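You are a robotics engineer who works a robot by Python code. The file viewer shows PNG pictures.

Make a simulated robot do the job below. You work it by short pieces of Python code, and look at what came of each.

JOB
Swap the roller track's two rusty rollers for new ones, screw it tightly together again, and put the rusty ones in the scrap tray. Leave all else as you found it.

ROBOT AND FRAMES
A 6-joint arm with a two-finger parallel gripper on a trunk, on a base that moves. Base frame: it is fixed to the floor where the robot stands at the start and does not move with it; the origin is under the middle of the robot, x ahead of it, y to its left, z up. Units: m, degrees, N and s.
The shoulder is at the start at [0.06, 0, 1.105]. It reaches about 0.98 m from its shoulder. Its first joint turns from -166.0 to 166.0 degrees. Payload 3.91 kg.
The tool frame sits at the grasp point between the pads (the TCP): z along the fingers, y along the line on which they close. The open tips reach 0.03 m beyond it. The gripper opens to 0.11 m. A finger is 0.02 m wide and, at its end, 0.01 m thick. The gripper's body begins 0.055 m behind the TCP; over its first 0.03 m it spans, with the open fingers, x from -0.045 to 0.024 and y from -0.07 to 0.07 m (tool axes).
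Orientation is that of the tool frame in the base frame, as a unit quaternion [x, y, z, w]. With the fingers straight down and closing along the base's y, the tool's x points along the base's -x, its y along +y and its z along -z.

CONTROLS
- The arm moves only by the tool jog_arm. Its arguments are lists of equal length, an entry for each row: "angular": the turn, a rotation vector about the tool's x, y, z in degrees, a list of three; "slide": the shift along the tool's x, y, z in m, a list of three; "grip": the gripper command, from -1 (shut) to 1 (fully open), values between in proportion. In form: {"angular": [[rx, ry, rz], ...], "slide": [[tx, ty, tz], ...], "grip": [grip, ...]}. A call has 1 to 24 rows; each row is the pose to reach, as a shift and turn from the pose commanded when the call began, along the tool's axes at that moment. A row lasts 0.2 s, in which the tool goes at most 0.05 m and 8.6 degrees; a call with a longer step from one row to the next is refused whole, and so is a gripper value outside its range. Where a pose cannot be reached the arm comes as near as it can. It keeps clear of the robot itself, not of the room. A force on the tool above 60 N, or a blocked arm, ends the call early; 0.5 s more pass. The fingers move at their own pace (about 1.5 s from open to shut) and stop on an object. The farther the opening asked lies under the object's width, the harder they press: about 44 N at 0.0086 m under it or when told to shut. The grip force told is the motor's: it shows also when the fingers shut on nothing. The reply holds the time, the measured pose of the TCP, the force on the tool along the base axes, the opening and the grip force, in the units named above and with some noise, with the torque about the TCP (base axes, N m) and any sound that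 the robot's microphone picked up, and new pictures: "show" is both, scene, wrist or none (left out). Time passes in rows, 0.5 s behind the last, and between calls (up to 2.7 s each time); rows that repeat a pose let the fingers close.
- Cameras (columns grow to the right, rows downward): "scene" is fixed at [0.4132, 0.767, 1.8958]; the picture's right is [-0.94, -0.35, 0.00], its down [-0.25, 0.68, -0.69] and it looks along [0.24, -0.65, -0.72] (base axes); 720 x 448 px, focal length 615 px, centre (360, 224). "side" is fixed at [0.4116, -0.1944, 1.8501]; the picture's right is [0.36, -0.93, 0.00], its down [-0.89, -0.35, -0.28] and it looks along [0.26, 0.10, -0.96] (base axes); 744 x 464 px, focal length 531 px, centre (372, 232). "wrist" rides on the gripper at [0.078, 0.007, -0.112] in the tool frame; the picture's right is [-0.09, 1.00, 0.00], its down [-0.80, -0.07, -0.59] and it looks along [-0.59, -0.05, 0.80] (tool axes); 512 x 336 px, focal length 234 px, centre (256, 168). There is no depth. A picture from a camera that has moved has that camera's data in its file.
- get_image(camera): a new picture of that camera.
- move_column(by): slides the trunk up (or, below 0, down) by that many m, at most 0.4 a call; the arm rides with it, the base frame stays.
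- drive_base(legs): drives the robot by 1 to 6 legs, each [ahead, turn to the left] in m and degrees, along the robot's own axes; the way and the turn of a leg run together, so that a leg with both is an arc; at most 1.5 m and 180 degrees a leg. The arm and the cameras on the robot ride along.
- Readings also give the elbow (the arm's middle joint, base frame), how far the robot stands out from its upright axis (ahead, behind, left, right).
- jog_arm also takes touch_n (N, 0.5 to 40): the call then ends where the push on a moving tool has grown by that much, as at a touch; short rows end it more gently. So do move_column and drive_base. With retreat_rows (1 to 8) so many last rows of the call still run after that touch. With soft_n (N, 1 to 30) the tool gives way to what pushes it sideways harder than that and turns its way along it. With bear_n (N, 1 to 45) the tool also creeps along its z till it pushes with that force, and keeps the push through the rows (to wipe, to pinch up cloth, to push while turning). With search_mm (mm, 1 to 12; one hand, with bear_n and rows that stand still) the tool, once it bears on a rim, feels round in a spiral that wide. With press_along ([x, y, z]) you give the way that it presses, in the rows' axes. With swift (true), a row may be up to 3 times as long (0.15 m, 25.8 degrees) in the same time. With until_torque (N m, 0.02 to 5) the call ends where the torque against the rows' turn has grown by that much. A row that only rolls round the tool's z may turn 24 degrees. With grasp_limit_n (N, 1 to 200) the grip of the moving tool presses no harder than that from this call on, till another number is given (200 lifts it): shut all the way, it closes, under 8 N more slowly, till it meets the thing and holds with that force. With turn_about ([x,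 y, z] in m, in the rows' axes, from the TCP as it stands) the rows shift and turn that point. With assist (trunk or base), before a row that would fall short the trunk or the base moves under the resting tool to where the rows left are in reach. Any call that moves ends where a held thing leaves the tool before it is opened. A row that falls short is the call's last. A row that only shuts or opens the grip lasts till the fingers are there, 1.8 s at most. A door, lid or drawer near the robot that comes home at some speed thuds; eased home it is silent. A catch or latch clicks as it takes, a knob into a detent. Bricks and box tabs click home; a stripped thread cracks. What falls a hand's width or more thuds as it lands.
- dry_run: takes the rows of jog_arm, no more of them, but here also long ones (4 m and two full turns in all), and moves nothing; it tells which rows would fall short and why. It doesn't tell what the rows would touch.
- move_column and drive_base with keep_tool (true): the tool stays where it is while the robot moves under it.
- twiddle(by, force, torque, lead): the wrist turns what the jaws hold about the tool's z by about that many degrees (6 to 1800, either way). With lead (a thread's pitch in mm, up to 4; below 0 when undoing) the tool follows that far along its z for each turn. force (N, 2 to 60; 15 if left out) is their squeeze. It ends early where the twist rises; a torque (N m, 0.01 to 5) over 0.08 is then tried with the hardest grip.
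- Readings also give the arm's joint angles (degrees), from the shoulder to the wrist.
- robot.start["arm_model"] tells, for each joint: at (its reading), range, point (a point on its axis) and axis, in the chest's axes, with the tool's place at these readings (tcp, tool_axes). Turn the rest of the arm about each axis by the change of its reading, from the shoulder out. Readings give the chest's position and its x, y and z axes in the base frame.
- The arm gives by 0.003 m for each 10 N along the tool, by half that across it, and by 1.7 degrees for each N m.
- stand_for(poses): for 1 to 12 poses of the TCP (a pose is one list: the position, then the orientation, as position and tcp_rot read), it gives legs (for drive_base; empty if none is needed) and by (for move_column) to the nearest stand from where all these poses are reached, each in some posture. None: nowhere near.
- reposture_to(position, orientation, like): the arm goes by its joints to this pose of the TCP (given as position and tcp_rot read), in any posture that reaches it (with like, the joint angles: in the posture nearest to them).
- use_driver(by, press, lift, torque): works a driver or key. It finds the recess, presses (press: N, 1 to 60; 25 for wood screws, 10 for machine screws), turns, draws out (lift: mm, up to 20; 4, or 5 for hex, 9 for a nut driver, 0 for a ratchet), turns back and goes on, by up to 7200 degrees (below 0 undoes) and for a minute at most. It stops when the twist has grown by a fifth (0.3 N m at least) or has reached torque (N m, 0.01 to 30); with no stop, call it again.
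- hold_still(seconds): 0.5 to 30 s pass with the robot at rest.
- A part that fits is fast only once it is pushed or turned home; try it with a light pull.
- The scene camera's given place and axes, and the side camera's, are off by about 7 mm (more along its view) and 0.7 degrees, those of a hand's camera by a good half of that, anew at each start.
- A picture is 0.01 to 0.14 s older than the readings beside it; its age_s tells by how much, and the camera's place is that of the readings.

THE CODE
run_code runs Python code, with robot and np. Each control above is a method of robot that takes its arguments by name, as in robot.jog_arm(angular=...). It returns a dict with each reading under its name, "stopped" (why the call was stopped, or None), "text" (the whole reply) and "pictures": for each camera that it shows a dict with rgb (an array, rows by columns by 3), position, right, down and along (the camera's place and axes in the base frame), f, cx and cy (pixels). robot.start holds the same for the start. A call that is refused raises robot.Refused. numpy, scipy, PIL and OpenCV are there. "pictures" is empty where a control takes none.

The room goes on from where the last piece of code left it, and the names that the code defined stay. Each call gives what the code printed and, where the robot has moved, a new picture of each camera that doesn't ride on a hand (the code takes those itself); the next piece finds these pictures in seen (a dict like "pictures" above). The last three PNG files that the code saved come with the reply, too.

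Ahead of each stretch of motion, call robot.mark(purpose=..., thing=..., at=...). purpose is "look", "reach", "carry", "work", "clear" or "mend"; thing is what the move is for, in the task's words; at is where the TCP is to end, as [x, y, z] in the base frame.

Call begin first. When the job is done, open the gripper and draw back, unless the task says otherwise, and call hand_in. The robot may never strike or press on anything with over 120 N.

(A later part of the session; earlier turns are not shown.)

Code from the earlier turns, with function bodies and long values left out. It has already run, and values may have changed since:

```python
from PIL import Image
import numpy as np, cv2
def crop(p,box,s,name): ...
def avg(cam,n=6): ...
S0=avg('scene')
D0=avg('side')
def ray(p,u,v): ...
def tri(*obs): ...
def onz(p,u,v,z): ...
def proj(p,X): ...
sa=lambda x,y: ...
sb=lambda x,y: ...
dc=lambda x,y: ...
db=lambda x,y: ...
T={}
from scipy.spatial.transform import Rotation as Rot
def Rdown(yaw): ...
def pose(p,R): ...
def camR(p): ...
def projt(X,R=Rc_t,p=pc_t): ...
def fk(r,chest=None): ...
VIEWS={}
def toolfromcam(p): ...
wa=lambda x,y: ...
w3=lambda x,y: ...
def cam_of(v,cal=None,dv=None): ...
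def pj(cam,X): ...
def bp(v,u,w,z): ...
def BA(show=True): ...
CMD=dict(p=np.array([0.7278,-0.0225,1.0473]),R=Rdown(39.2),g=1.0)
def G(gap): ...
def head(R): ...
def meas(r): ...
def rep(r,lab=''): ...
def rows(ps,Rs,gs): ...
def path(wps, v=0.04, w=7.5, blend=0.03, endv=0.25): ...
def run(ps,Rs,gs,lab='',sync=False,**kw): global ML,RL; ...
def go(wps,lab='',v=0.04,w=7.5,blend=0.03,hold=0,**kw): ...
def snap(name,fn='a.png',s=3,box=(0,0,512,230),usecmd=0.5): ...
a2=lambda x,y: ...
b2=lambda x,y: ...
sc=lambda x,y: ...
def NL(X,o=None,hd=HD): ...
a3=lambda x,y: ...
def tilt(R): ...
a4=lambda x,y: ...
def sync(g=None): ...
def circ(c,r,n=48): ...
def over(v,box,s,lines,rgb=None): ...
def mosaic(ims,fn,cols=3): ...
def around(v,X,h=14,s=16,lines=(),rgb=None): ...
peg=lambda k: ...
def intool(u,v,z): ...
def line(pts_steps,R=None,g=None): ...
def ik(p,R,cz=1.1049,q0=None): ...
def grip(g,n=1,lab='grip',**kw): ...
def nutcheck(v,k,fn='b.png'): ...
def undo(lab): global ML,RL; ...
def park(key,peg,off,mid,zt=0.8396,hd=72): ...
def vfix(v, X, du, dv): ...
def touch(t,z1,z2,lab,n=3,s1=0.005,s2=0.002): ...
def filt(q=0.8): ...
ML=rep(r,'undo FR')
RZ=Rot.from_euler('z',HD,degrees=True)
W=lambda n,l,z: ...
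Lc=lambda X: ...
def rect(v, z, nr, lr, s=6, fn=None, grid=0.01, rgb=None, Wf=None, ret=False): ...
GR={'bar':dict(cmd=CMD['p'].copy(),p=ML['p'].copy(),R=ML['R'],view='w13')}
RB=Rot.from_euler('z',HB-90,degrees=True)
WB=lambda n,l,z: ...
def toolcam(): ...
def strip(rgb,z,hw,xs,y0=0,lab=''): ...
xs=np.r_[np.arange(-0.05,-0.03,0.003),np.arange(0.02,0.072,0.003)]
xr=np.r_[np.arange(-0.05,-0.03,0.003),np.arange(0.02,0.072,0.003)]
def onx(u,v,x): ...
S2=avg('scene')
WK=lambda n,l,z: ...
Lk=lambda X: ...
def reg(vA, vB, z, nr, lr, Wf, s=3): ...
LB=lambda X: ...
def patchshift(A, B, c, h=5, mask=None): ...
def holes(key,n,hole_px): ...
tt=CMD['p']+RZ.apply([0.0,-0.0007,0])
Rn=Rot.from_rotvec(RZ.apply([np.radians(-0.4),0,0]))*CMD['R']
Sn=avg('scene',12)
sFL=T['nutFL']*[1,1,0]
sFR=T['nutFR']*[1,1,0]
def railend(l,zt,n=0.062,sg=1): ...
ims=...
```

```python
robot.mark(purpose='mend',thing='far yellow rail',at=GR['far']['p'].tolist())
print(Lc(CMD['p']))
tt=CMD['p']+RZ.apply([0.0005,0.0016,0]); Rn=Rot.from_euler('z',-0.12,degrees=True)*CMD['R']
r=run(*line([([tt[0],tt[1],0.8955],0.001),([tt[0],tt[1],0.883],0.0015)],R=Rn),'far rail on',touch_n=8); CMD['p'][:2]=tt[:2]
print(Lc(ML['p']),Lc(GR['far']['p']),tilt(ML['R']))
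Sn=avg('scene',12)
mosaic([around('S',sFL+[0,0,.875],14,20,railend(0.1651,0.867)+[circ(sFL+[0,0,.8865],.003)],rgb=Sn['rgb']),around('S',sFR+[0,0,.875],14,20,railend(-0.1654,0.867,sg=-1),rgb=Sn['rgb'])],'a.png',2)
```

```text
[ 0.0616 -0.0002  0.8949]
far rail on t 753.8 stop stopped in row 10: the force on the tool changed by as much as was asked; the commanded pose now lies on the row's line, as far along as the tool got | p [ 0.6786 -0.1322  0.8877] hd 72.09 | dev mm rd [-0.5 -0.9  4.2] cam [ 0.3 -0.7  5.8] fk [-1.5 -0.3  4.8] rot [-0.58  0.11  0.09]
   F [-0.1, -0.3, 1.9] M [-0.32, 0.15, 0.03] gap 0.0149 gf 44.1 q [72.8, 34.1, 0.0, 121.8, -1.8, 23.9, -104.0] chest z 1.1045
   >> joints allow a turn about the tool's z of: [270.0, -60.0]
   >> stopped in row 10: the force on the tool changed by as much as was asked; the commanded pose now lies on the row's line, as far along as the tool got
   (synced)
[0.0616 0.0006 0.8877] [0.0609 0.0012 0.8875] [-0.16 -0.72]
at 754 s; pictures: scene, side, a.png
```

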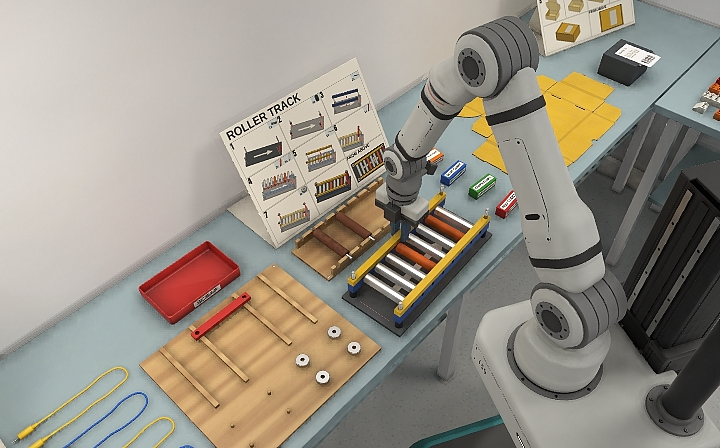

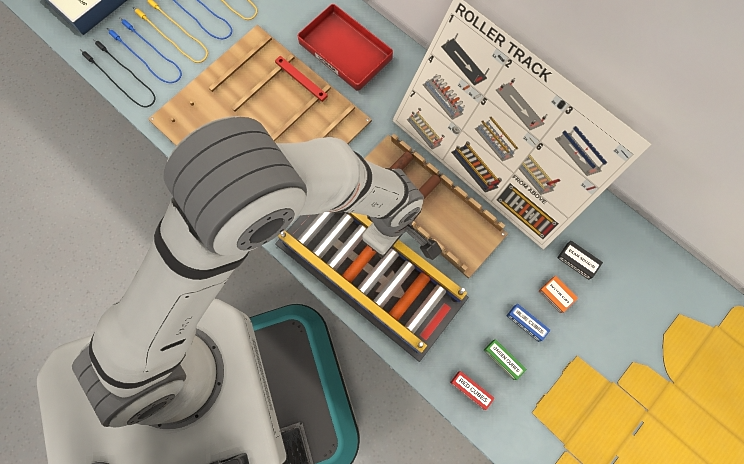

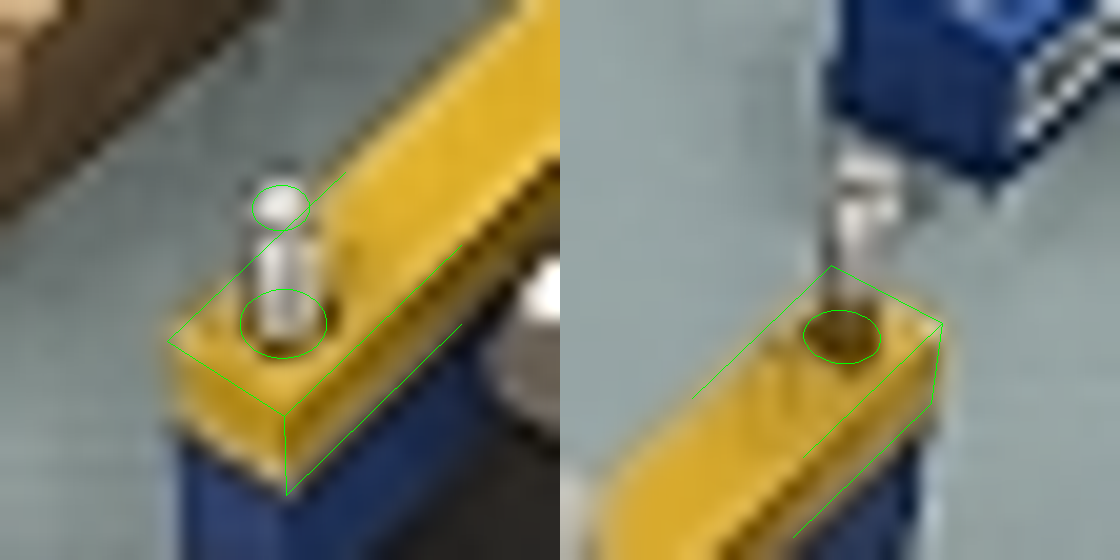

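```python
robot.mark(purpose='clear',thing='far yellow rail',at=CMD['p'].tolist()); grip(G(0.030))
t=VIEWS['w17']['p'].copy(); print(t,head(VIEWS['w17']['R']))
t=t+Rdown(68.5).apply([0,-0.0006,0])
robot.mark(purpose='reach',thing='red end bar',at=t.tolist())
p0=CMD['p'].copy()
r=go([(p0+[0,0,0.035],None,None),(p0+[0.04,0.045,0.06],Rdown(71),None),([0.85,0.08,0.94],Rdown(69.5),None),(t+[-0.010,-0.010,0.06],Rdown(68.4),None),(t+[0,0,0.025],None,None)],'over bar',v=0.04,blend=0.02); filt()
snap('w52',usecmd=1)
k=strip(VIEWS['w52']['rgb'],0.0205+CMD['p'][2]-t[2],0.009,np.arange(-0.06,0.072,0.004))
print(reg('w52','w17',0.8215,(0.135,0.165),(-0.078,-0.05),WB))
Sn=avg('scene',8); Dn=avg('side',8)
mosaic([around(v,X+[0,0,.875],14,14,railend(l,0.867,n,np.sign(l)),rgb=g['rgb']) for v,g in(('S',Sn),('D',Dn)) for n,l in((.062,.1651),(.062,-.1654),(-.062,.1657),(-.062,-.1654)) for X in[W(n,l,0)]],'b.png',4)
```

```text
grip t 754.6 stop None | p [ 0.6791 -0.1317  0.8878] hd 72.08 | dev mm rd [-0.6 -0.8 -0.4] cam [0.8 0.4 0.5] fk [-0.3  0.6  0.4] rot [-0.02 -0.13  0.08]
   F [-0.11, 0.19, 0.6] M [0.01, 0.01, -0.04] gap 0.0302 gf 0.0 q [72.9, 34.1, 0.0, 121.7, -0.3, 24.0, -105.5] chest z 1.1045
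   >> joints allow a turn about the tool's z of: [270.0, -60.0]
[0.9644 0.1863 0.8405] 68.5344656536137
over bar t 758.1 stop None | p [0.964  0.1873 0.8658] hd 68.70 | dev mm rd [-1.   1.4  0.1] cam [-0.7  1.1  1.4] fk [-1.1  1.3 -0. ] rot [ 0.11 -0.04  0.3 ]
   F [0.8, -0.5, -0.8] M [0.0, -0.01, 0.0] gap 0.0302 gf 0.0 q [32.9, 57.2, 0.0, 74.8, 0.1, 48.0, -62.5] chest z 1.1045
   >> joints allow a turn about the tool's z of: [230.0, -110.0]
 y0 -1.24 mm, slope 0.10 deg (0.16, 0.03), width 18.37
(array([-0.34,  0.97], dtype=float32), 0.921)
at 758 s; pictures: scene, side, a.png, b.png
```

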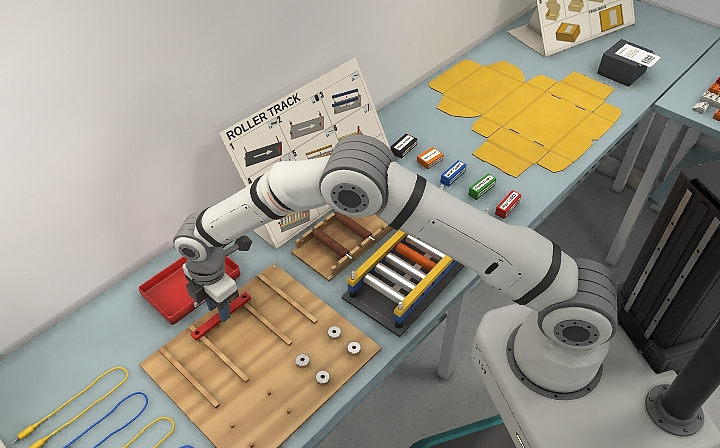

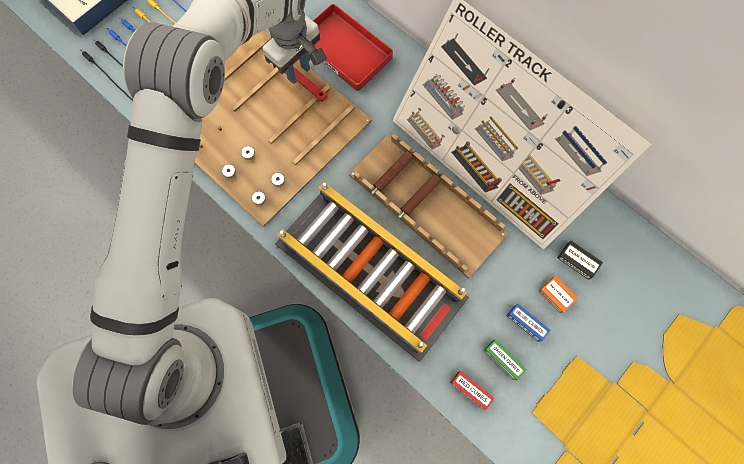

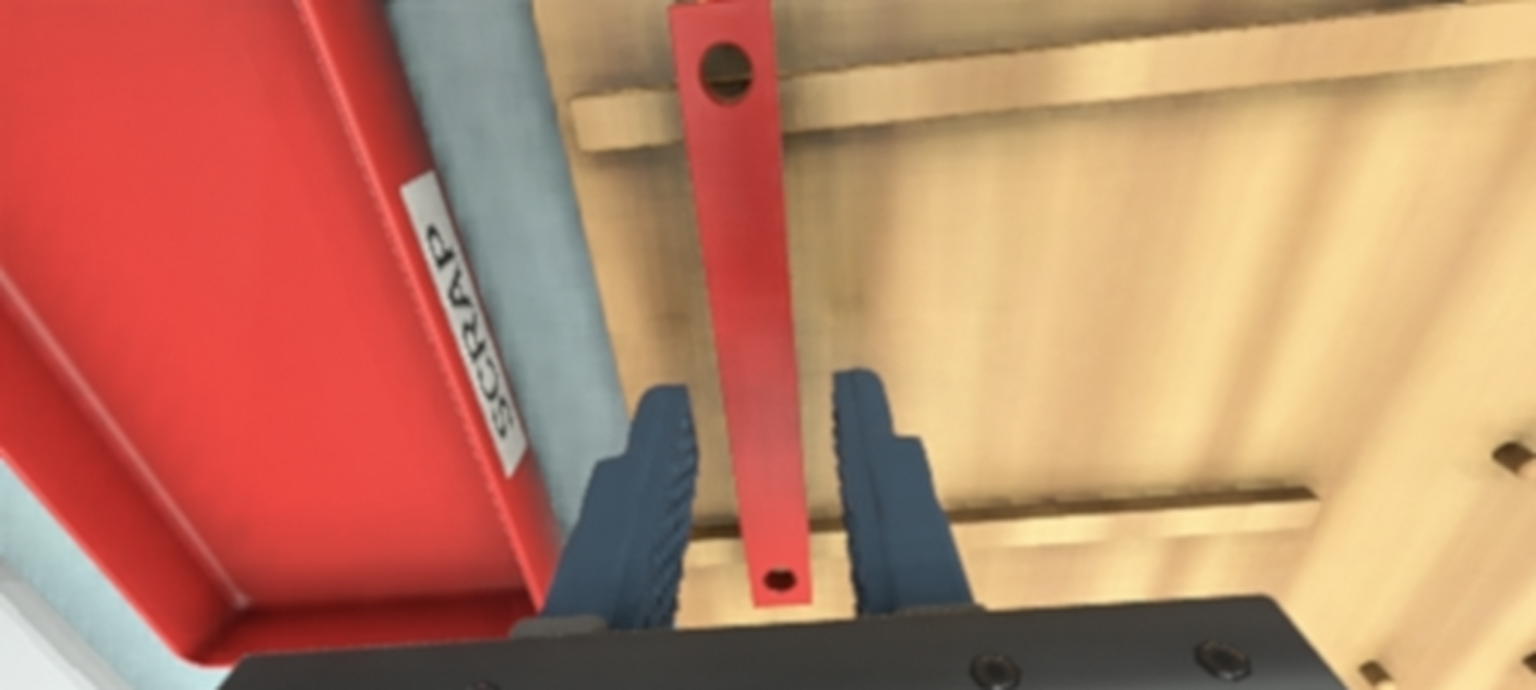

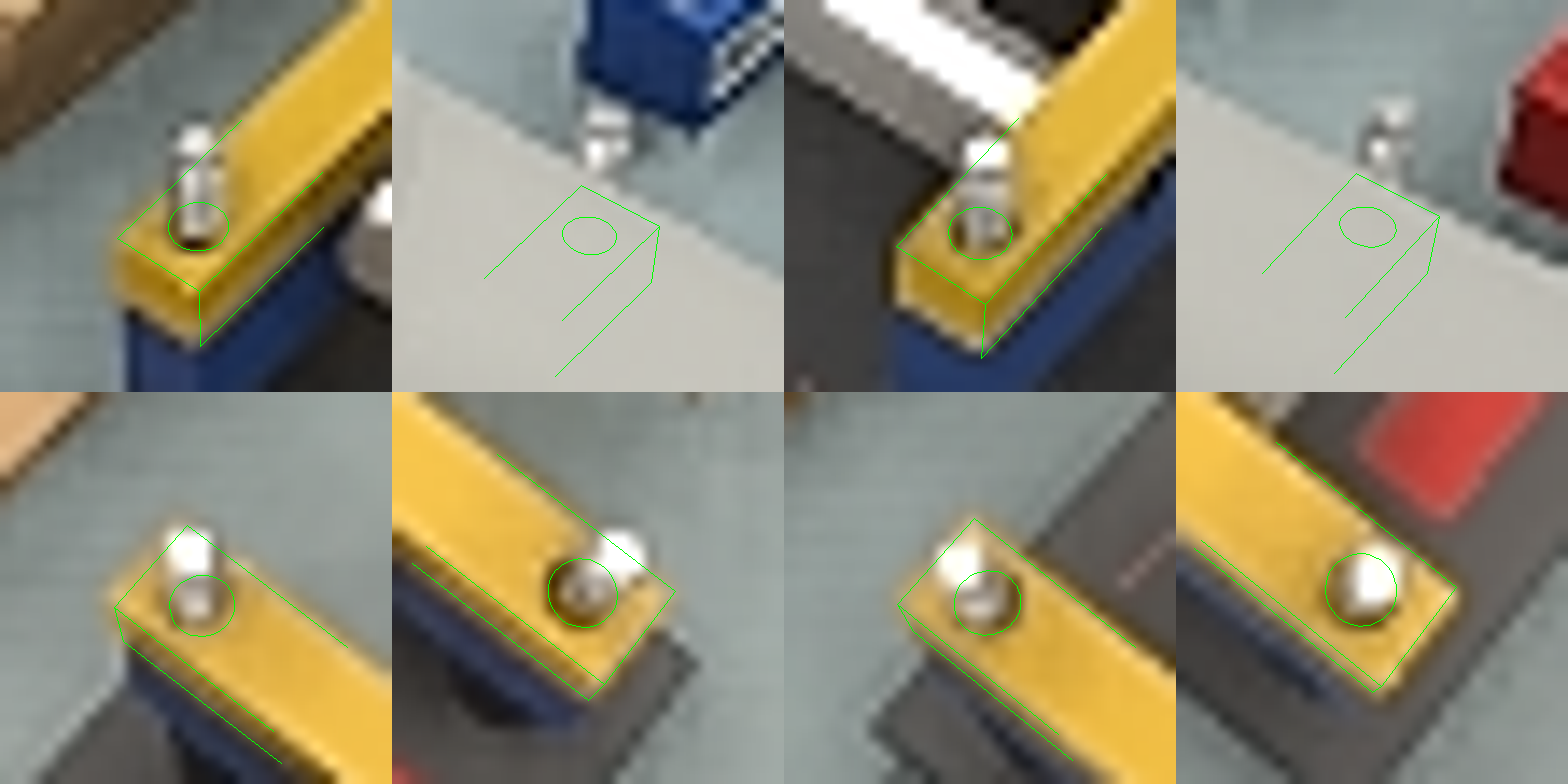

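```python
t2=t+RB.apply([-0.0002,0.0008,0.0002])
r=go([(t2,None,None)],'at bar',v=0.015); filt(0.4)
r=grip(-1,1,'grip bar',grasp_limit_n=200)
tt=VIEWS['w14']['p'].copy()
robot.mark(purpose='carry',thing='red end bar',at=GR['bar']['p'].tolist())
p0=CMD['p'].copy()
r=go([(p0+[0,0,0.04],None,None),(p0+[-0.04,-0.03,0.09],Rdown(62),None),([0.75,0.03,0.965],Rdown(35),None),(tt+[0.012,0.022,0.03],Rdown(-15),None),(tt+[0,0,0.012],Rdown(-17.95),None),(tt,None,None)],'bar over studs',v=0.038,blend=0.018); filt()
snap('w53',usecmd=1)
print(Lc(CMD['p']),Lc(VIEWS['w14']['p']),head(ML['R']),head(VIEWS['w14']['R']),tilt(ML['R']),tilt(VIEWS['w14']['R']))
strip(VIEWS['w53']['rgb'],0.0205,0.009,xs)
ims=[Image.fromarray(VIEWS[v]['rgb']).crop((215,0,275,55)).resize((720,660),Image.BICUBIC) for v in('w53','w14')]
mosaic(ims,'b.png')
print('reg far',reg('w53','w14',0.853,(0.03,0.075),(-0.145,-0.08),W),'near',reg('w53','w14',0.858,(-0.062,-0.04),(-0.148,-0.08),W))
```

```text
at bar t 759.2 stop None | p [0.9656 0.1866 0.8405] hd 68.74 | dev mm rd [ 0.1 -0.1 -0.2] cam [ 1.3 -0.4  0.2] fk [ 0.7 -0.4 -0.4] rot [ 0.16 -0.06  0.34]
   F [-0.1, -0.7, -0.5] M [0.01, -0.02, 0.0] gap 0.0302 gf 0.1 q [33.0, 59.8, 0.0, 73.9, 0.1, 46.2, -62.6] chest z 1.1045
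   >> joints allow a turn about the tool's z of: [230.0, -110.0]
grip bar t 760.0 stop None | p [0.9649 0.186  0.8415] hd 68.72 | dev mm rd [-0.9 -1.   1.1] cam [ 0.1 -0.6  0.1] fk [-0.3 -0.3  1. ] rot [ 0.13 -0.08  0.32]
   F [-0.11, 0.15, 0.18] M [0.04, 0.01, 0.02] gap 0.0166 gf 43.4 q [33.0, 59.6, 0.0, 74.1, 0.1, 46.2, -62.5] chest z 1.1045
   >> joints allow a turn about the tool's z of: [230.0, -110.0]
bar over studs t 764.4 stop None | p [ 0.5714 -0.2721  0.9283] hd -17.68 | dev mm rd [ 1.1 -2.4  0.6] cam [ 0.3 -1.2 -0.3] fk [ 0.4 -0.8 -0.5] rot [-0.16  0.03  0.27]
   F [0.3, -0.1, 0.1] M [0.03, -0.03, -0.01] gap 0.0166 gf 44.1 q [95.2, 31.1, 0.0, 117.3, -0.3, 31.5, -37.9] chest z 1.1045
   >> joints allow a turn about the tool's z of: [210.0, -130.0]
[ 0.0023 -0.1652  0.9283] [ 0.0013 -0.1642  0.9283] -17.676893647623405 -17.76909485909362 [-0.03 -0.16] [-0.06  0.14]
 y0 -0.49 mm, slope 0.19 deg (-0.04, 0.43), width 17.81
reg far (array([ 0.86, -1.03], dtype=float32), 0.92) near (array([ 0.81, -0.27], dtype=float32), 0.987)
at 764 s; pictures: scene, side, a.png, b.png
```

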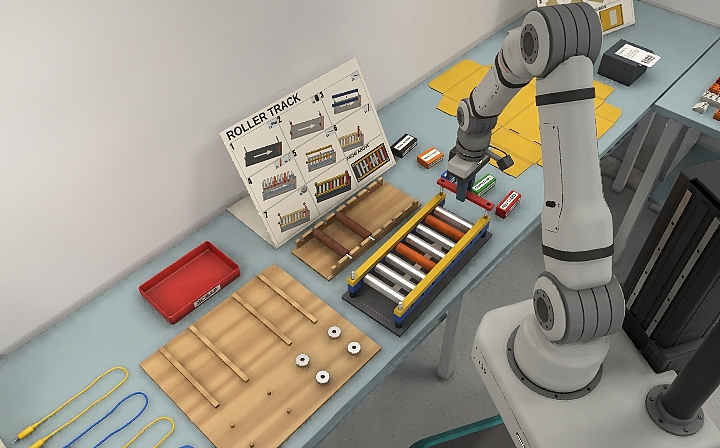

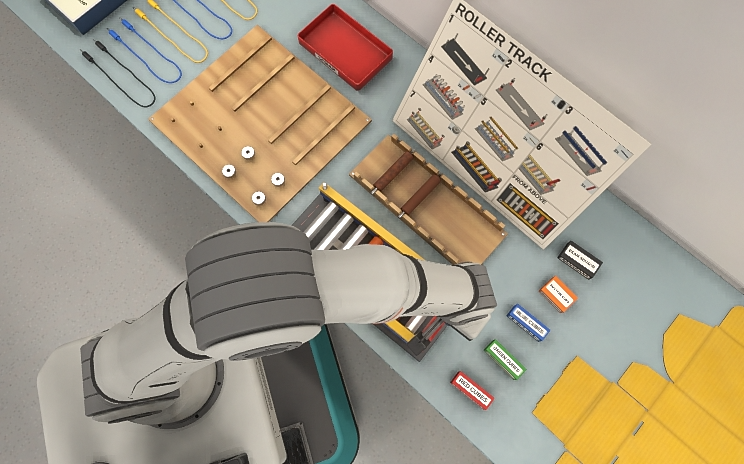

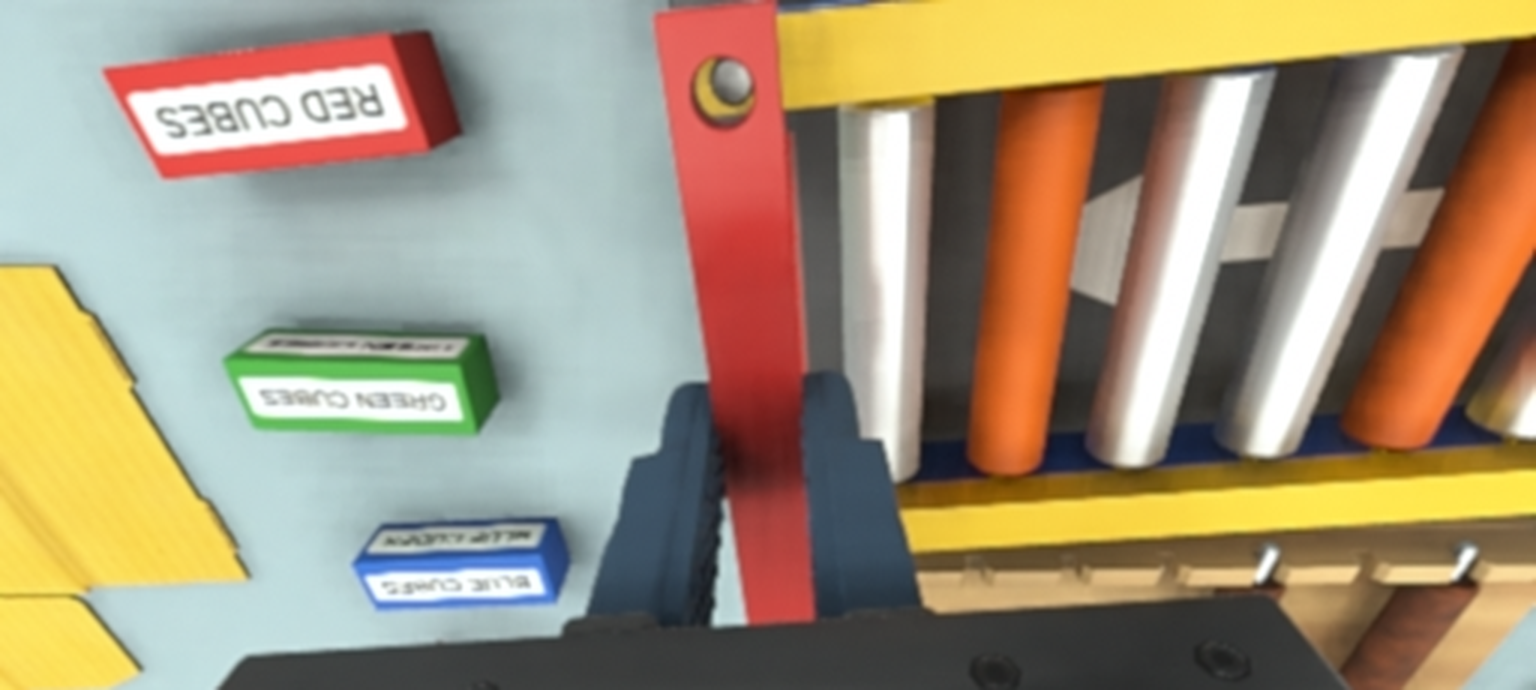

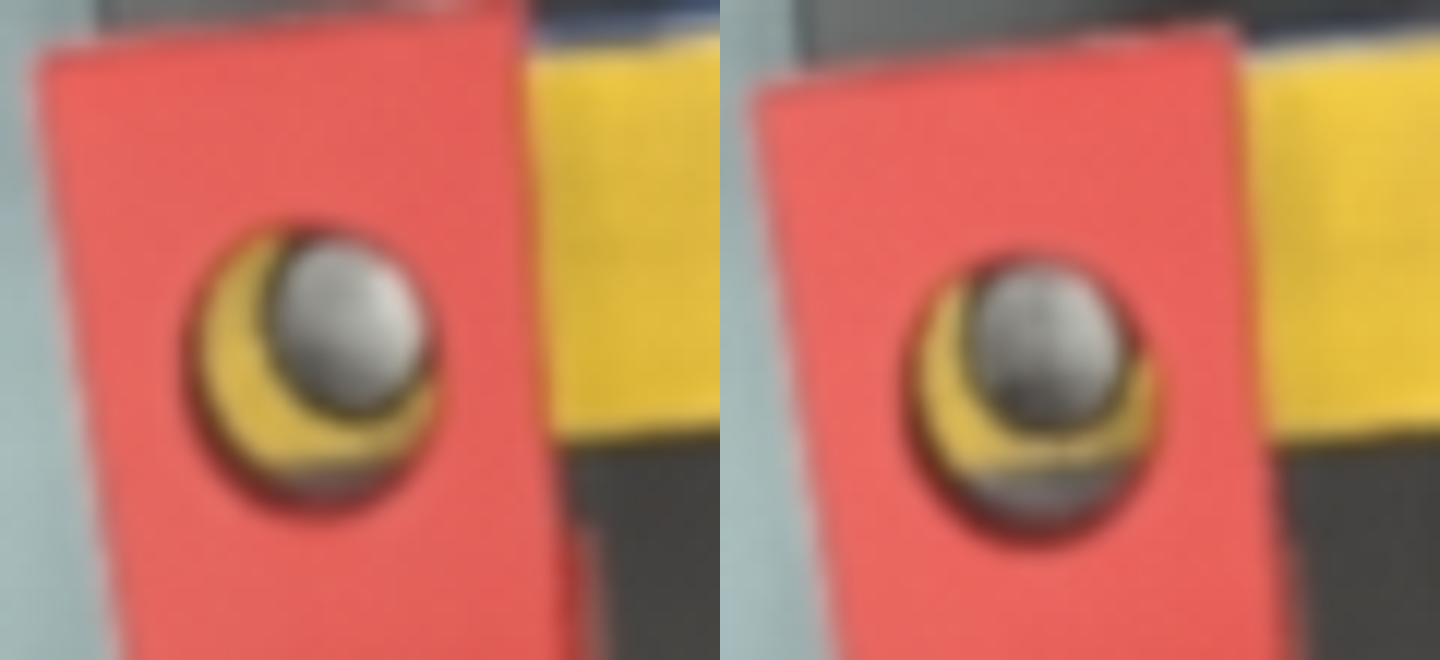

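```python
off={}
for v,h,s_ in(('w53',(240.9,31.0),(244.2,27.1)),('w14',(240.9,33.3),(242.2,28.5))):
    off[v]=(Lc(bp(v,*h,0.9078))-Lc(bp(v,*s_,0.894)))[:2]*1e3; print(v,'hole - stud',off[v])
dn,dl=-off['w53']*1e-3
tt=CMD['p']+RZ.apply([dn,dl-0.0001,0]); Rn=Rot.from_euler('z',-0.12,degrees=True)*CMD['R']
r=run(*line([([tt[0],tt[1],0.926],0.0012),([tt[0],tt[1],0.900],0.003),([tt[0],tt[1],0.889],0.002)],R=Rn),'bar on',touch_n=6); CMD['p'][:2]=tt[:2]
print(Lc(ML['p']),Lc(GR['bar']['p']),tilt(ML['R']))
snap('w54',usecmd=0)
crop(avg('scene',8),(425,165,505,235),14,'b.png')
```

```text
w53 hole - stud [ 0.213  -0.9181]
w14 hole - stud [0.6505 0.0023]
bar on t 768.4 stop stopped in row 17: the force on the tool changed by as much as was asked; the commanded pose now lies on the row's line, as far along as the tool got | p [ 0.5712 -0.2713  0.8949] hd -17.66 | dev mm rd [-0.4 -0.5  5.9] cam [ 0.4 -0.1  5. ] fk [ 0.  -0.3  6.3] rot [-0.22 -0.04  0.41]
   F [-1.1, -0.1, 1.3] M [-0.01, -0.08, -0.01] gap 0.0166 gf 44.2 q [95.2, 35.0, 0.0, 117.5, -0.2, 27.3, -38.0] chest z 1.1044
   >> joints allow a turn about the tool's z of: [210.0, -130.0]
   >> stopped in row 17: the force on the tool changed by as much as was asked; the commanded pose now lies on the row's line, as far along as the tool got
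   (synced)
[ 0.0021 -0.1648  0.8949] [ 0.0014 -0.1649  0.8944] [ 0.04 -0.22]
at 768 s; pictures: scene, side, a.png, b.png
```

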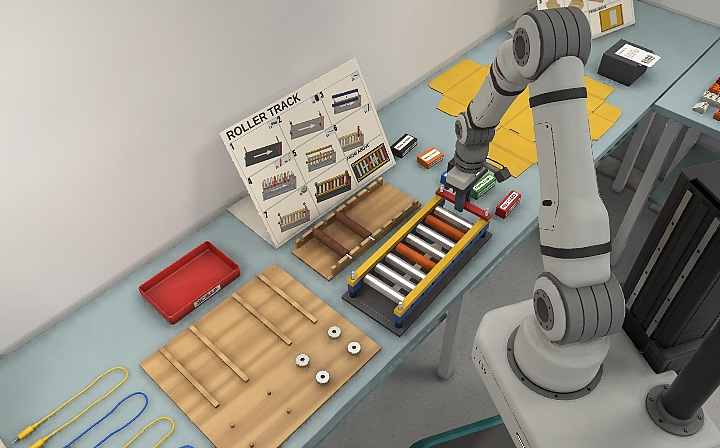

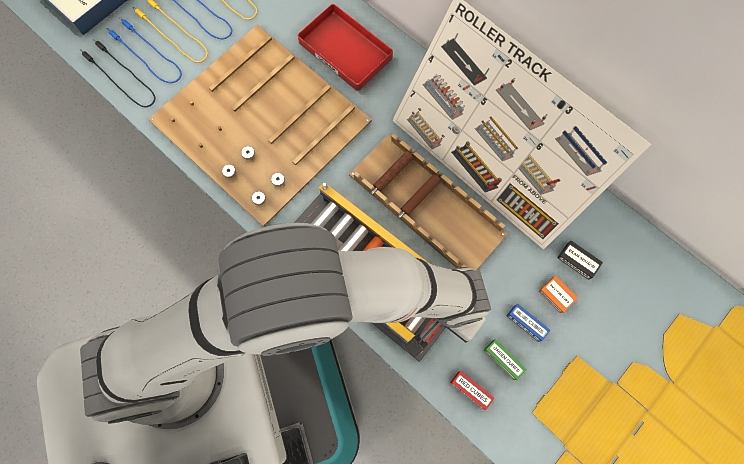

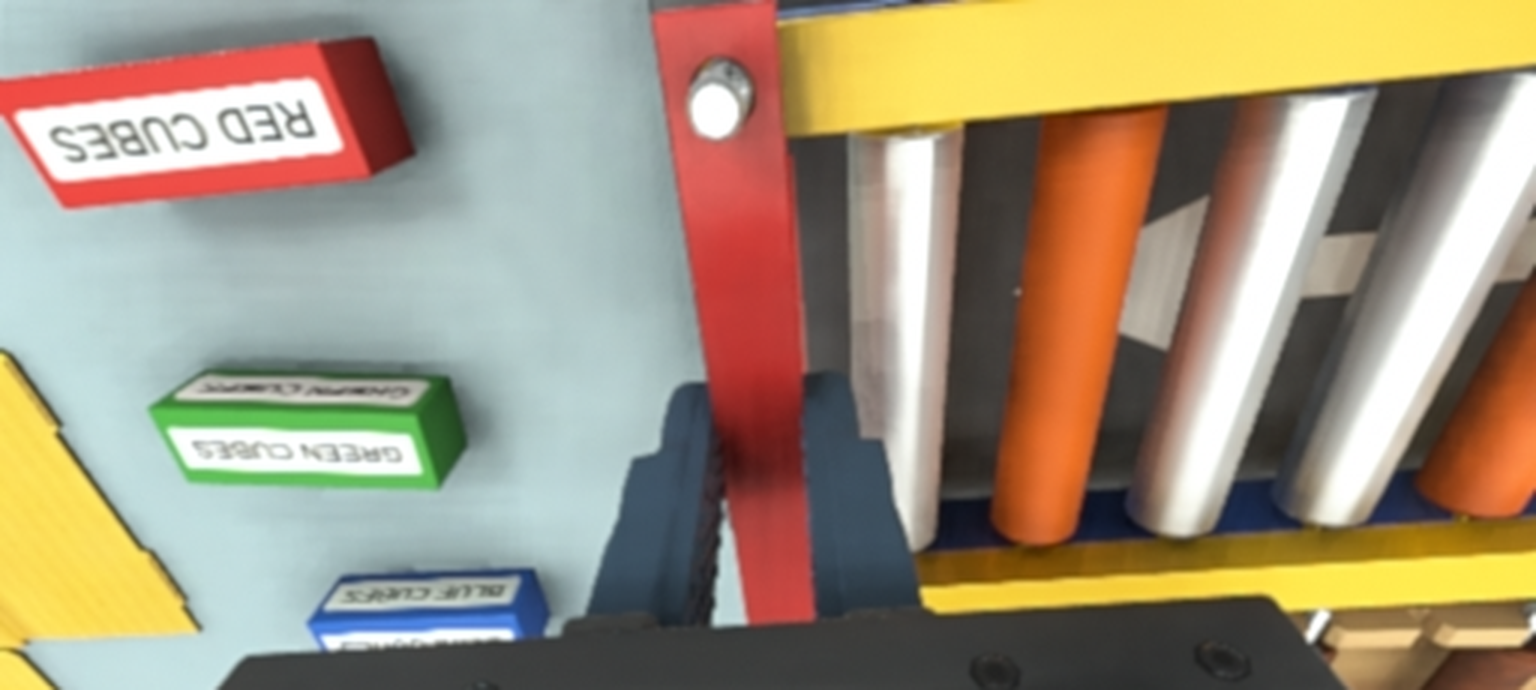

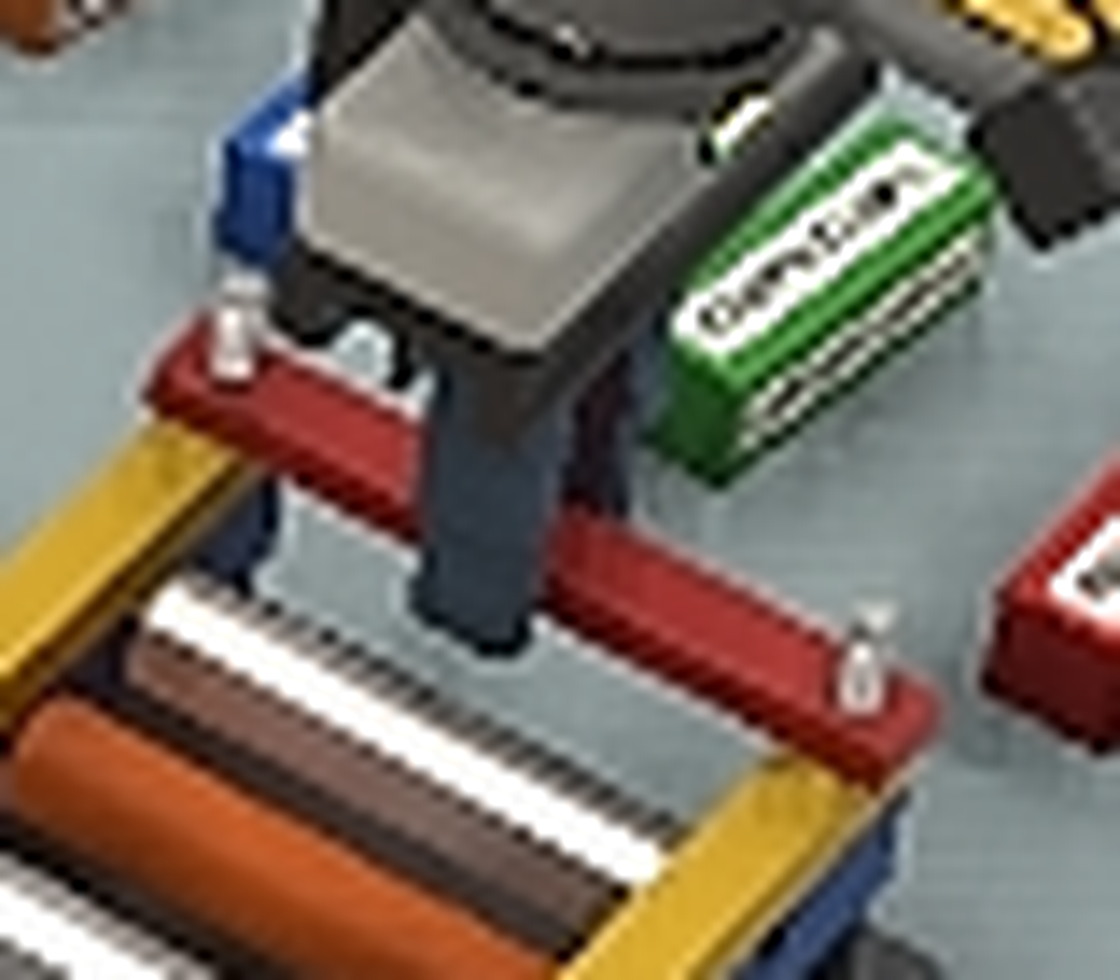

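```python
def holecen(rgb,c,h=11):
    c=np.round(c).astype(int);s=6
    g=cv2.resize(rgb[c[1]-h:c[1]+h,c[0]-h:c[0]+h].astype(np.float32).mean(2),None,fx=s,fy=s,interpolation=cv2.INTER_CUBIC)
    th=(np.percentile(g,3)+np.percentile(g,70))/2;n_,lab=cv2.connectedComponents((g<th).astype(np.uint8))
    k=max(range(1,n_),key=lambda i:(lab[h*s//2:3*h*s//2,h*s//2:3*h*s//2]==i).sum())
    cnt=max(cv2.findContours((lab==k).astype(np.uint8),cv2.RETR_EXTERNAL,cv2.CHAIN_APPROX_NONE)[0],key=len)
    (x,y),ax,_=cv2.fitEllipse(cnt);return np.array([(x+.5)/s+c[0]-h,(y+.5)/s+c[1]-h]),np.array(ax)/s
ZN=0.8217
def overnut(key,peg,mid,hd=72):
    t=np.array([*T[peg][:2],0.840]);p0=CMD['p'].copy()
    robot.mark(purpose='reach',thing='thumb nut on its peg',at=t.tolist())
    go([(p0+[0,0,0.035],None,None)]+mid+[(t+[0,0,0.022],Rdown(hd),G(0.040))],'over nut '+key,v=0.04,blend=0.018); filt()
    v='n'+key;snap(v,fn=None,usecmd=1);X=np.array([*T[peg][:2],ZN])
    c,ax=holecen(VIEWS[v]['rgb'],pj(cam_of(v),X));Y=bp(v,*c,ZN);print('nut at',Y,'off peg mm',((Y-X)*1e3).round(2),ax)
    around(v,Y,h=30,s=12,lines=[circ(Y,.014),circ(Y,.0042)]).save('a.png');return Y
robot.mark(purpose='clear',thing='red end bar',at=CMD['p'].tolist()); grip(G(0.030))
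p0=CMD['p'].copy()
Y=overnut('FR','p4',[(p0+[0.02,0.05,0.07],Rdown(-5),None),([0.72,0.11,0.955],Rdown(58),G(0.04)),([0.756,0.208,0.90],Rdown(71),None)])
```

```text
grip t 769.0 stop None | p [ 0.5708 -0.2714  0.8949] hd -18.20 | dev mm rd [-0.5 -0.6 -0.2] cam [-0.8 -1.   0.1] fk [-0.1  0.2  0.1] rot [-0.13 -0.11 -0.13]
   F [0.12, -0.22, 0.43] M [0.0, 0.02, 0.0] gap 0.0299 gf 0.2 q [95.2, 35.0, 0.0, 117.6, -0.1, 27.2, -37.6] chest z 1.1045
   >> joints allow a turn about the tool's z of: [210.0, -130.0]
over nut FR t 773.1 stop None | p [0.7582 0.2188 0.8623] hd 71.91 | dev mm rd [-3.2  0.1 -0.1] cam [-0.2 -0.1  0.9] fk [-1.4  0.4  0.3] rot [ 0.01 -0.05 -0.09]
   F [0.1, 0.3, 0.5] M [-0.01, -0.02, -0.02] gap 0.0397 gf 0.1 q [26.1, 38.8, 0.0, 118.2, 0.0, 22.9, -58.7] chest z 1.1045
   >> joints allow a turn about the tool's z of: [230.0, -110.0]
nut at [0.7603 0.2182 0.8217] off peg mm [ 0.07 -0.44  0.  ] [ 9.6164 10.9989]
at 773 s; pictures: scene, side, a.png
```

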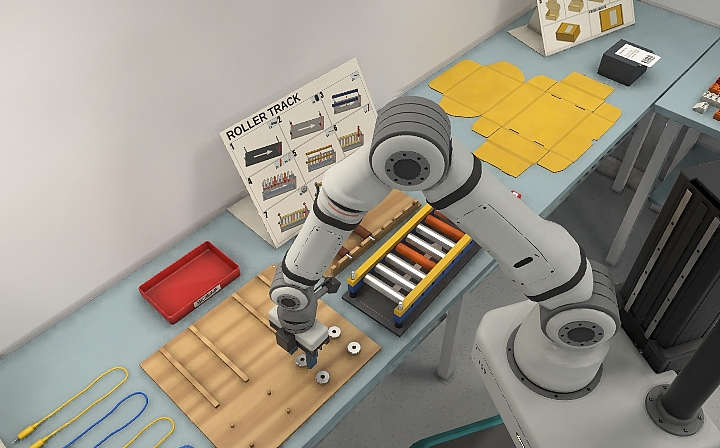

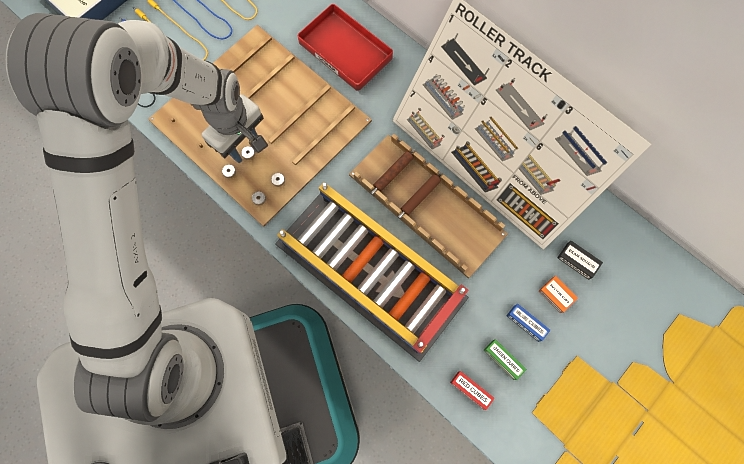

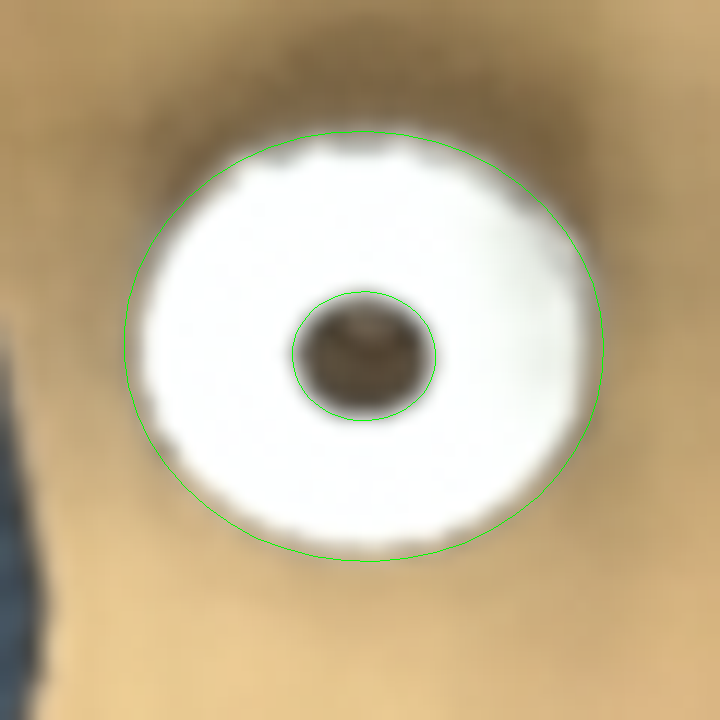

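```python
def carrynut(key,Y,mid,zs):
    go([([Y[0],Y[1],0.840],None,None)],'at nut',v=0.015); filt(0.4)
    grip(-1,1,'grip nut',grasp_limit_n=20); zg=ML['p'][2]
    s=T['nut'+key];t=np.array([s[0],s[1],zs+0.0343+0.026]);p0=CMD['p'].copy()
    robot.mark(purpose='carry',thing='thumb nut',at=[s[0],s[1],zs+0.02])
    go([(p0+[0,0,0.035],None,None)]+mid+[(t+[0,0,0.01],None,None),(t,None,None)],'over stud '+key,v=0.038,blend=0.014); filt()
    v='s'+key;snap(v,box=(150,40,360,200),s=6,usecmd=1)
    c,ax=holecen(VIEWS[v]['rgb'],[254.3,149]);o=intool(*c,zg-ZN);print('nut in tool',o,c,ax)
    X=np.array([s[0],s[1],zs]);around(v,X,h=24,s=16,lines=[circ(X,.003),circ(X-[0,0,.002],.004),circ(X-[0,0,.0197],.004)]).save('b.png');return o,X
o,X=carrynut('FR',Y,[([0.745,0.16,0.955],None,None),([0.645,-0.24,0.975],None,None)],0.8945)
```

```text
at nut t 774.1 stop None | p [0.7603 0.2187 0.8395] hd 71.92 | dev mm rd [-0.6  0.7 -0.8] cam [ 1.3  0.2 -0.4] fk [ 0.2  0.6 -0.2] rot [ 0.04 -0.03 -0.08]
   F [0.0, -0.4, -0.1] M [0.03, 0.02, 0.0] gap 0.0397 gf 0.1 q [26.2, 41.9, 0.0, 117.4, 0.1, 20.7, -58.9] chest z 1.1045
   >> joints allow a turn about the tool's z of: [230.0, -110.0]
grip nut t 775.5 stop None | p [0.7607 0.2192 0.8397] hd 71.95 | dev mm rd [-0.3  0.7 -0.4] cam [1.5 0.1 0. ] fk [0.6 1.  0.4] rot [ 0.02 -0.02 -0.05]
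   F [0.14, 0.06, 0.2] M [0.0, 0.01, -0.02] gap 0.0271 gf 21.2 q [26.1, 41.9, 0.0, 117.3, 0.0, 20.8, -58.8] chest z 1.1045
   >> joints allow a turn about the tool's z of: [230.0, -110.0]
over stud FR t 779.5 stop None | p [ 0.6286 -0.2917  0.9551] hd 71.97 | dev mm rd [-0.2 -1.3 -0.3] cam [ 1.7 -2.   2. ] fk [ 0.5 -1.   0.1] rot [ 0.05 -0.05 -0.03]
   F [-0.4, 0.1, -1.1] M [0.0, -0.01, 0.02] gap 0.0271 gf 21.5 q [91.2, 33.0, 0.0, 107.2, 0.0, 39.8, -123.9] chest z 1.1045
   >> joints allow a turn about the tool's z of: [290.0, -40.0]
nut in tool [ 0.001  -0.0001  0.018 ] [254.2434 147.2025] [10.7519 12.6375]
at 780 s; pictures: scene, side, a.png, b.png
```

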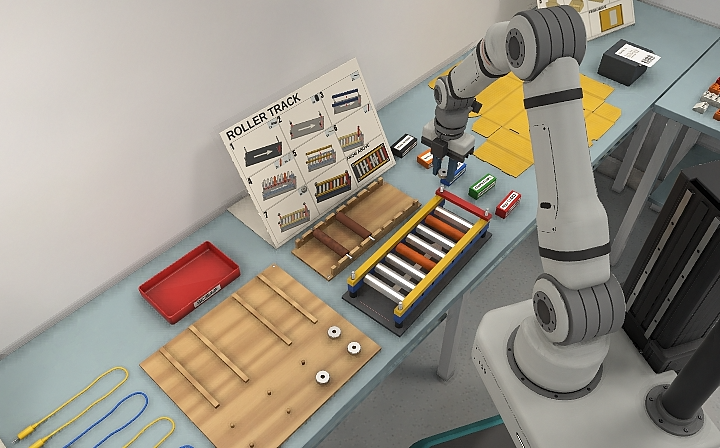

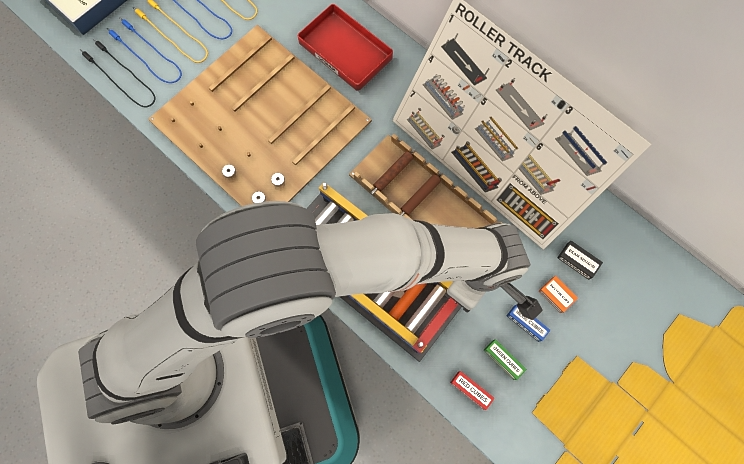

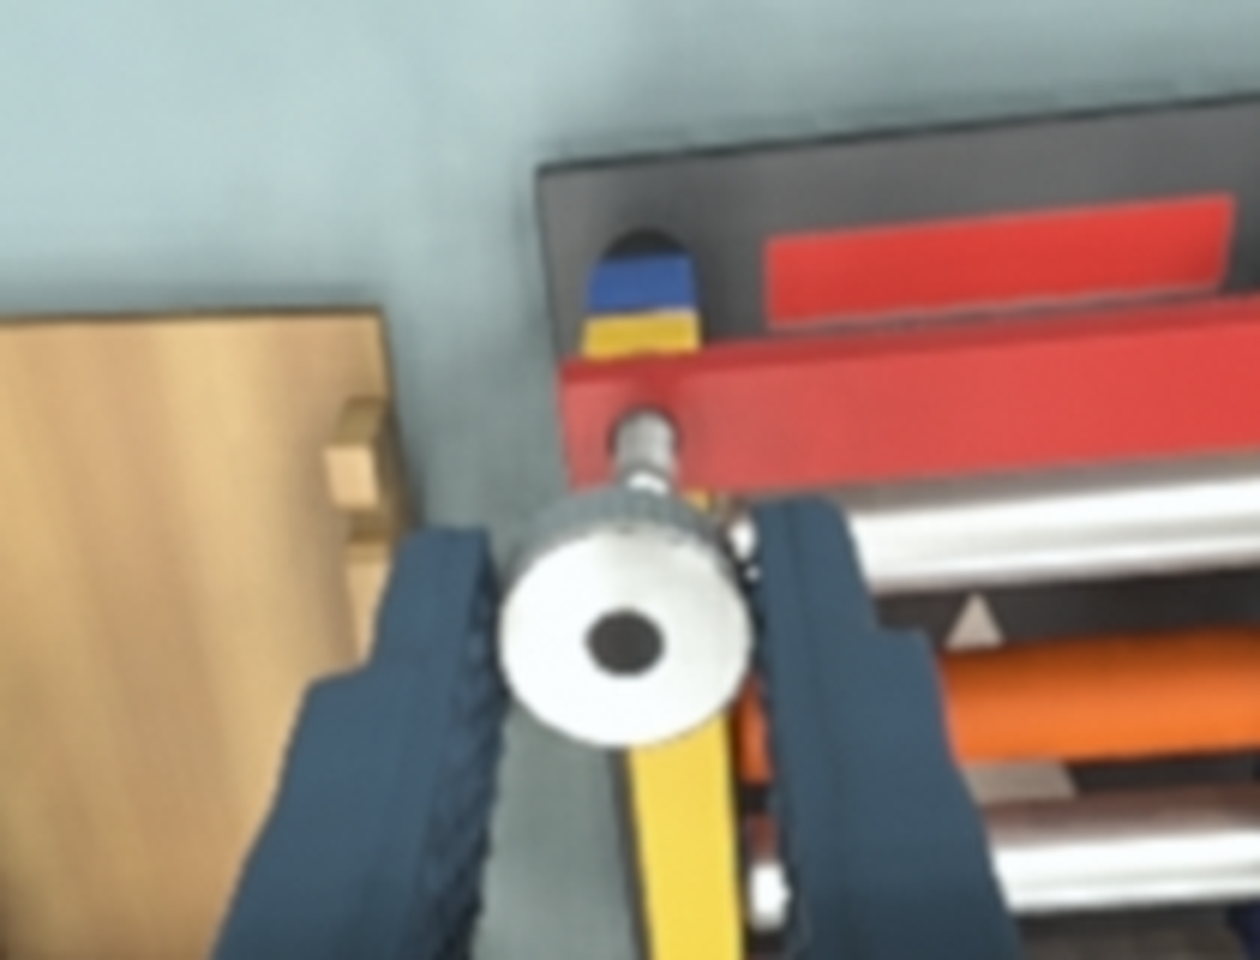

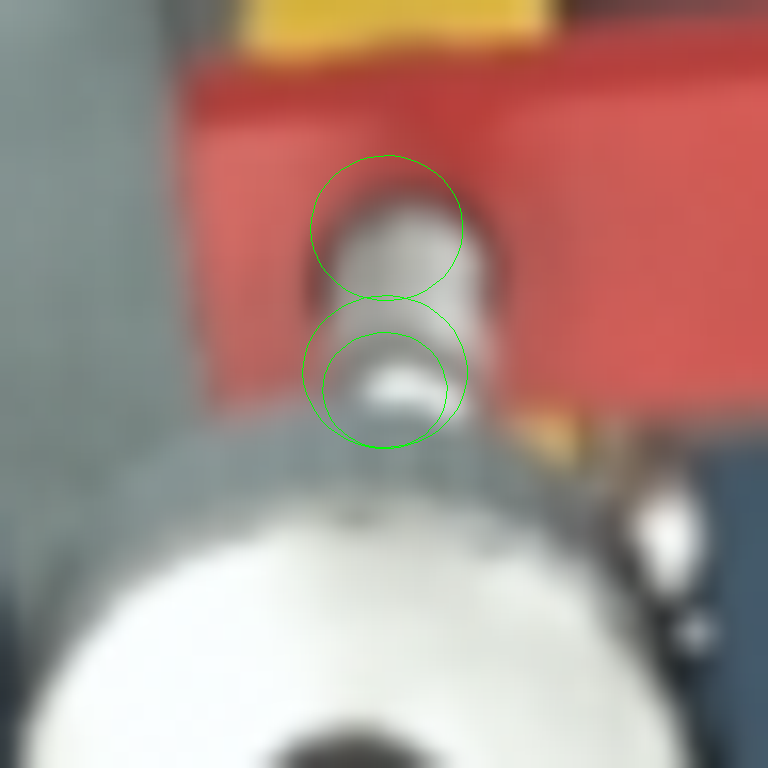

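```python
print('rack corner',Lk(bp('sFR',*a4(383,313),0.805)),Lk(bp('w9',*w3(866,350),0.805)),Lk(bp('w40',*w3(412,112),0.805)))
print('base corner',Lc(bp('sFR',*a4(538,177),0.809)),Lc(bp('w11',*w3(742,463),0.809)))
print('red mark',Lc(bp('sFR',*a4(766,240),0.809)),Lc(bp('sFR',*a4(772,328),0.809)),Lc(bp('w9',*w3(708,228),0.809)),Lc(bp('w9',*w3(742,190),0.809)))
Sn=avg('scene',10);Dn=avg('side',10)
for v,a,b,cs in(('S',Sn,S0,[(343,297),(399,333),(490,235),(331,278)]),('D',Dn,D0,[(278,244),(419,358),(473,275)])):
    for c in cs: print(v,c,patchshift(a['rgb'],b['rgb'],np.array(c),3))
print('stud',Lc(bp('sFR',*(pj(cam_of('sFR'),X)+[21/16,36/16]),0.8945)),Lc(CMD['p']))
```

```text
rack corner [-0.0636 -0.1647  0.805 ] [-0.0636 -0.1638  0.805 ] [-0.0613 -0.1646  0.805 ]
base corner [ 0.0777 -0.1836  0.809 ] [ 0.0768 -0.1836  0.809 ]
red mark [ 0.0394 -0.1695  0.809 ] [ 0.0389 -0.1538  0.809 ] [ 0.0394 -0.1698  0.809 ] [ 0.039  -0.1536  0.809 ]
S (343, 297) (array([-0.0105, -0.0069], dtype=float32), 0.9980000257492065)
S (399, 333) (array([-0.0036,  0.0118], dtype=float32), 0.9965163469314575)
S (490, 235) (array([0.0253, 0.0153], dtype=float32), 0.9935872554779053)
S (331, 278) (array([-0.    ,  0.0031], dtype=float32), 0.9978134036064148)
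D (278, 244) (array([-2.8333, -4.    ]), 0.5317979454994202)
D (419, 358) (array([-0.0471,  0.0919], dtype=float32), 0.9829879403114319)
D (473, 275) (array([-1.5592, -0.3022], dtype=float32), 0.1631380319595337)
stud [ 0.0613 -0.1635  0.8945] [ 0.0628 -0.1664  0.955 ]
at 780 s; pictures: none, as the robot has not moved
```

```python
for nm,q,z in(('blue bottom',(640,257),0.8305),('yellow bottom',(640,315),0.853),('bar bottom',(640,353),0.8667),('bar top near',(640,372),0.8747),('bar top far',(600,487),0.8747),('bar top near mid',(1100,327),0.8747),('bar top far mid',(1100,462),0.8747),('bar end',(565,430),0.8747)):
    print(nm,Lc(bp('sFR',*a4(*q),z))*1e3)
a=rect('sFR',0.8747,(-0.05,0.09),(-0.2,-0.14),7);b=rect('w11',0.8747,(-0.05,0.09),(-0.2,-0.14),7);c=rect('w54',0.8747,(-0.05,0.09),(-0.2,-0.14),7)
mosaic([a,b,c],'a.png')
ims=[around('S',sFR+[0,0,.875],16,18,[],rgb=g['rgb']) for g in(Sn,S0)]
mosaic(ims,'b.png')
```

```text
blue bottom [  60.9597 -174.9239  830.5   ]
yellow bottom [  61.0615 -173.0835  853.    ]
bar bottom [  61.0942 -172.2766  866.7   ]
bar top near [  61.0461 -172.5246  874.7   ]
bar top far [  68.3766 -156.0749  874.7   ]
bar top near mid [  -0.9414 -172.9873  874.7   ]
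bar top far mid [  -2.8969 -153.3445  874.7   ]
bar end [  72.3222 -165.153   874.7   ]
at 780 s; pictures: a.png, b.png
```

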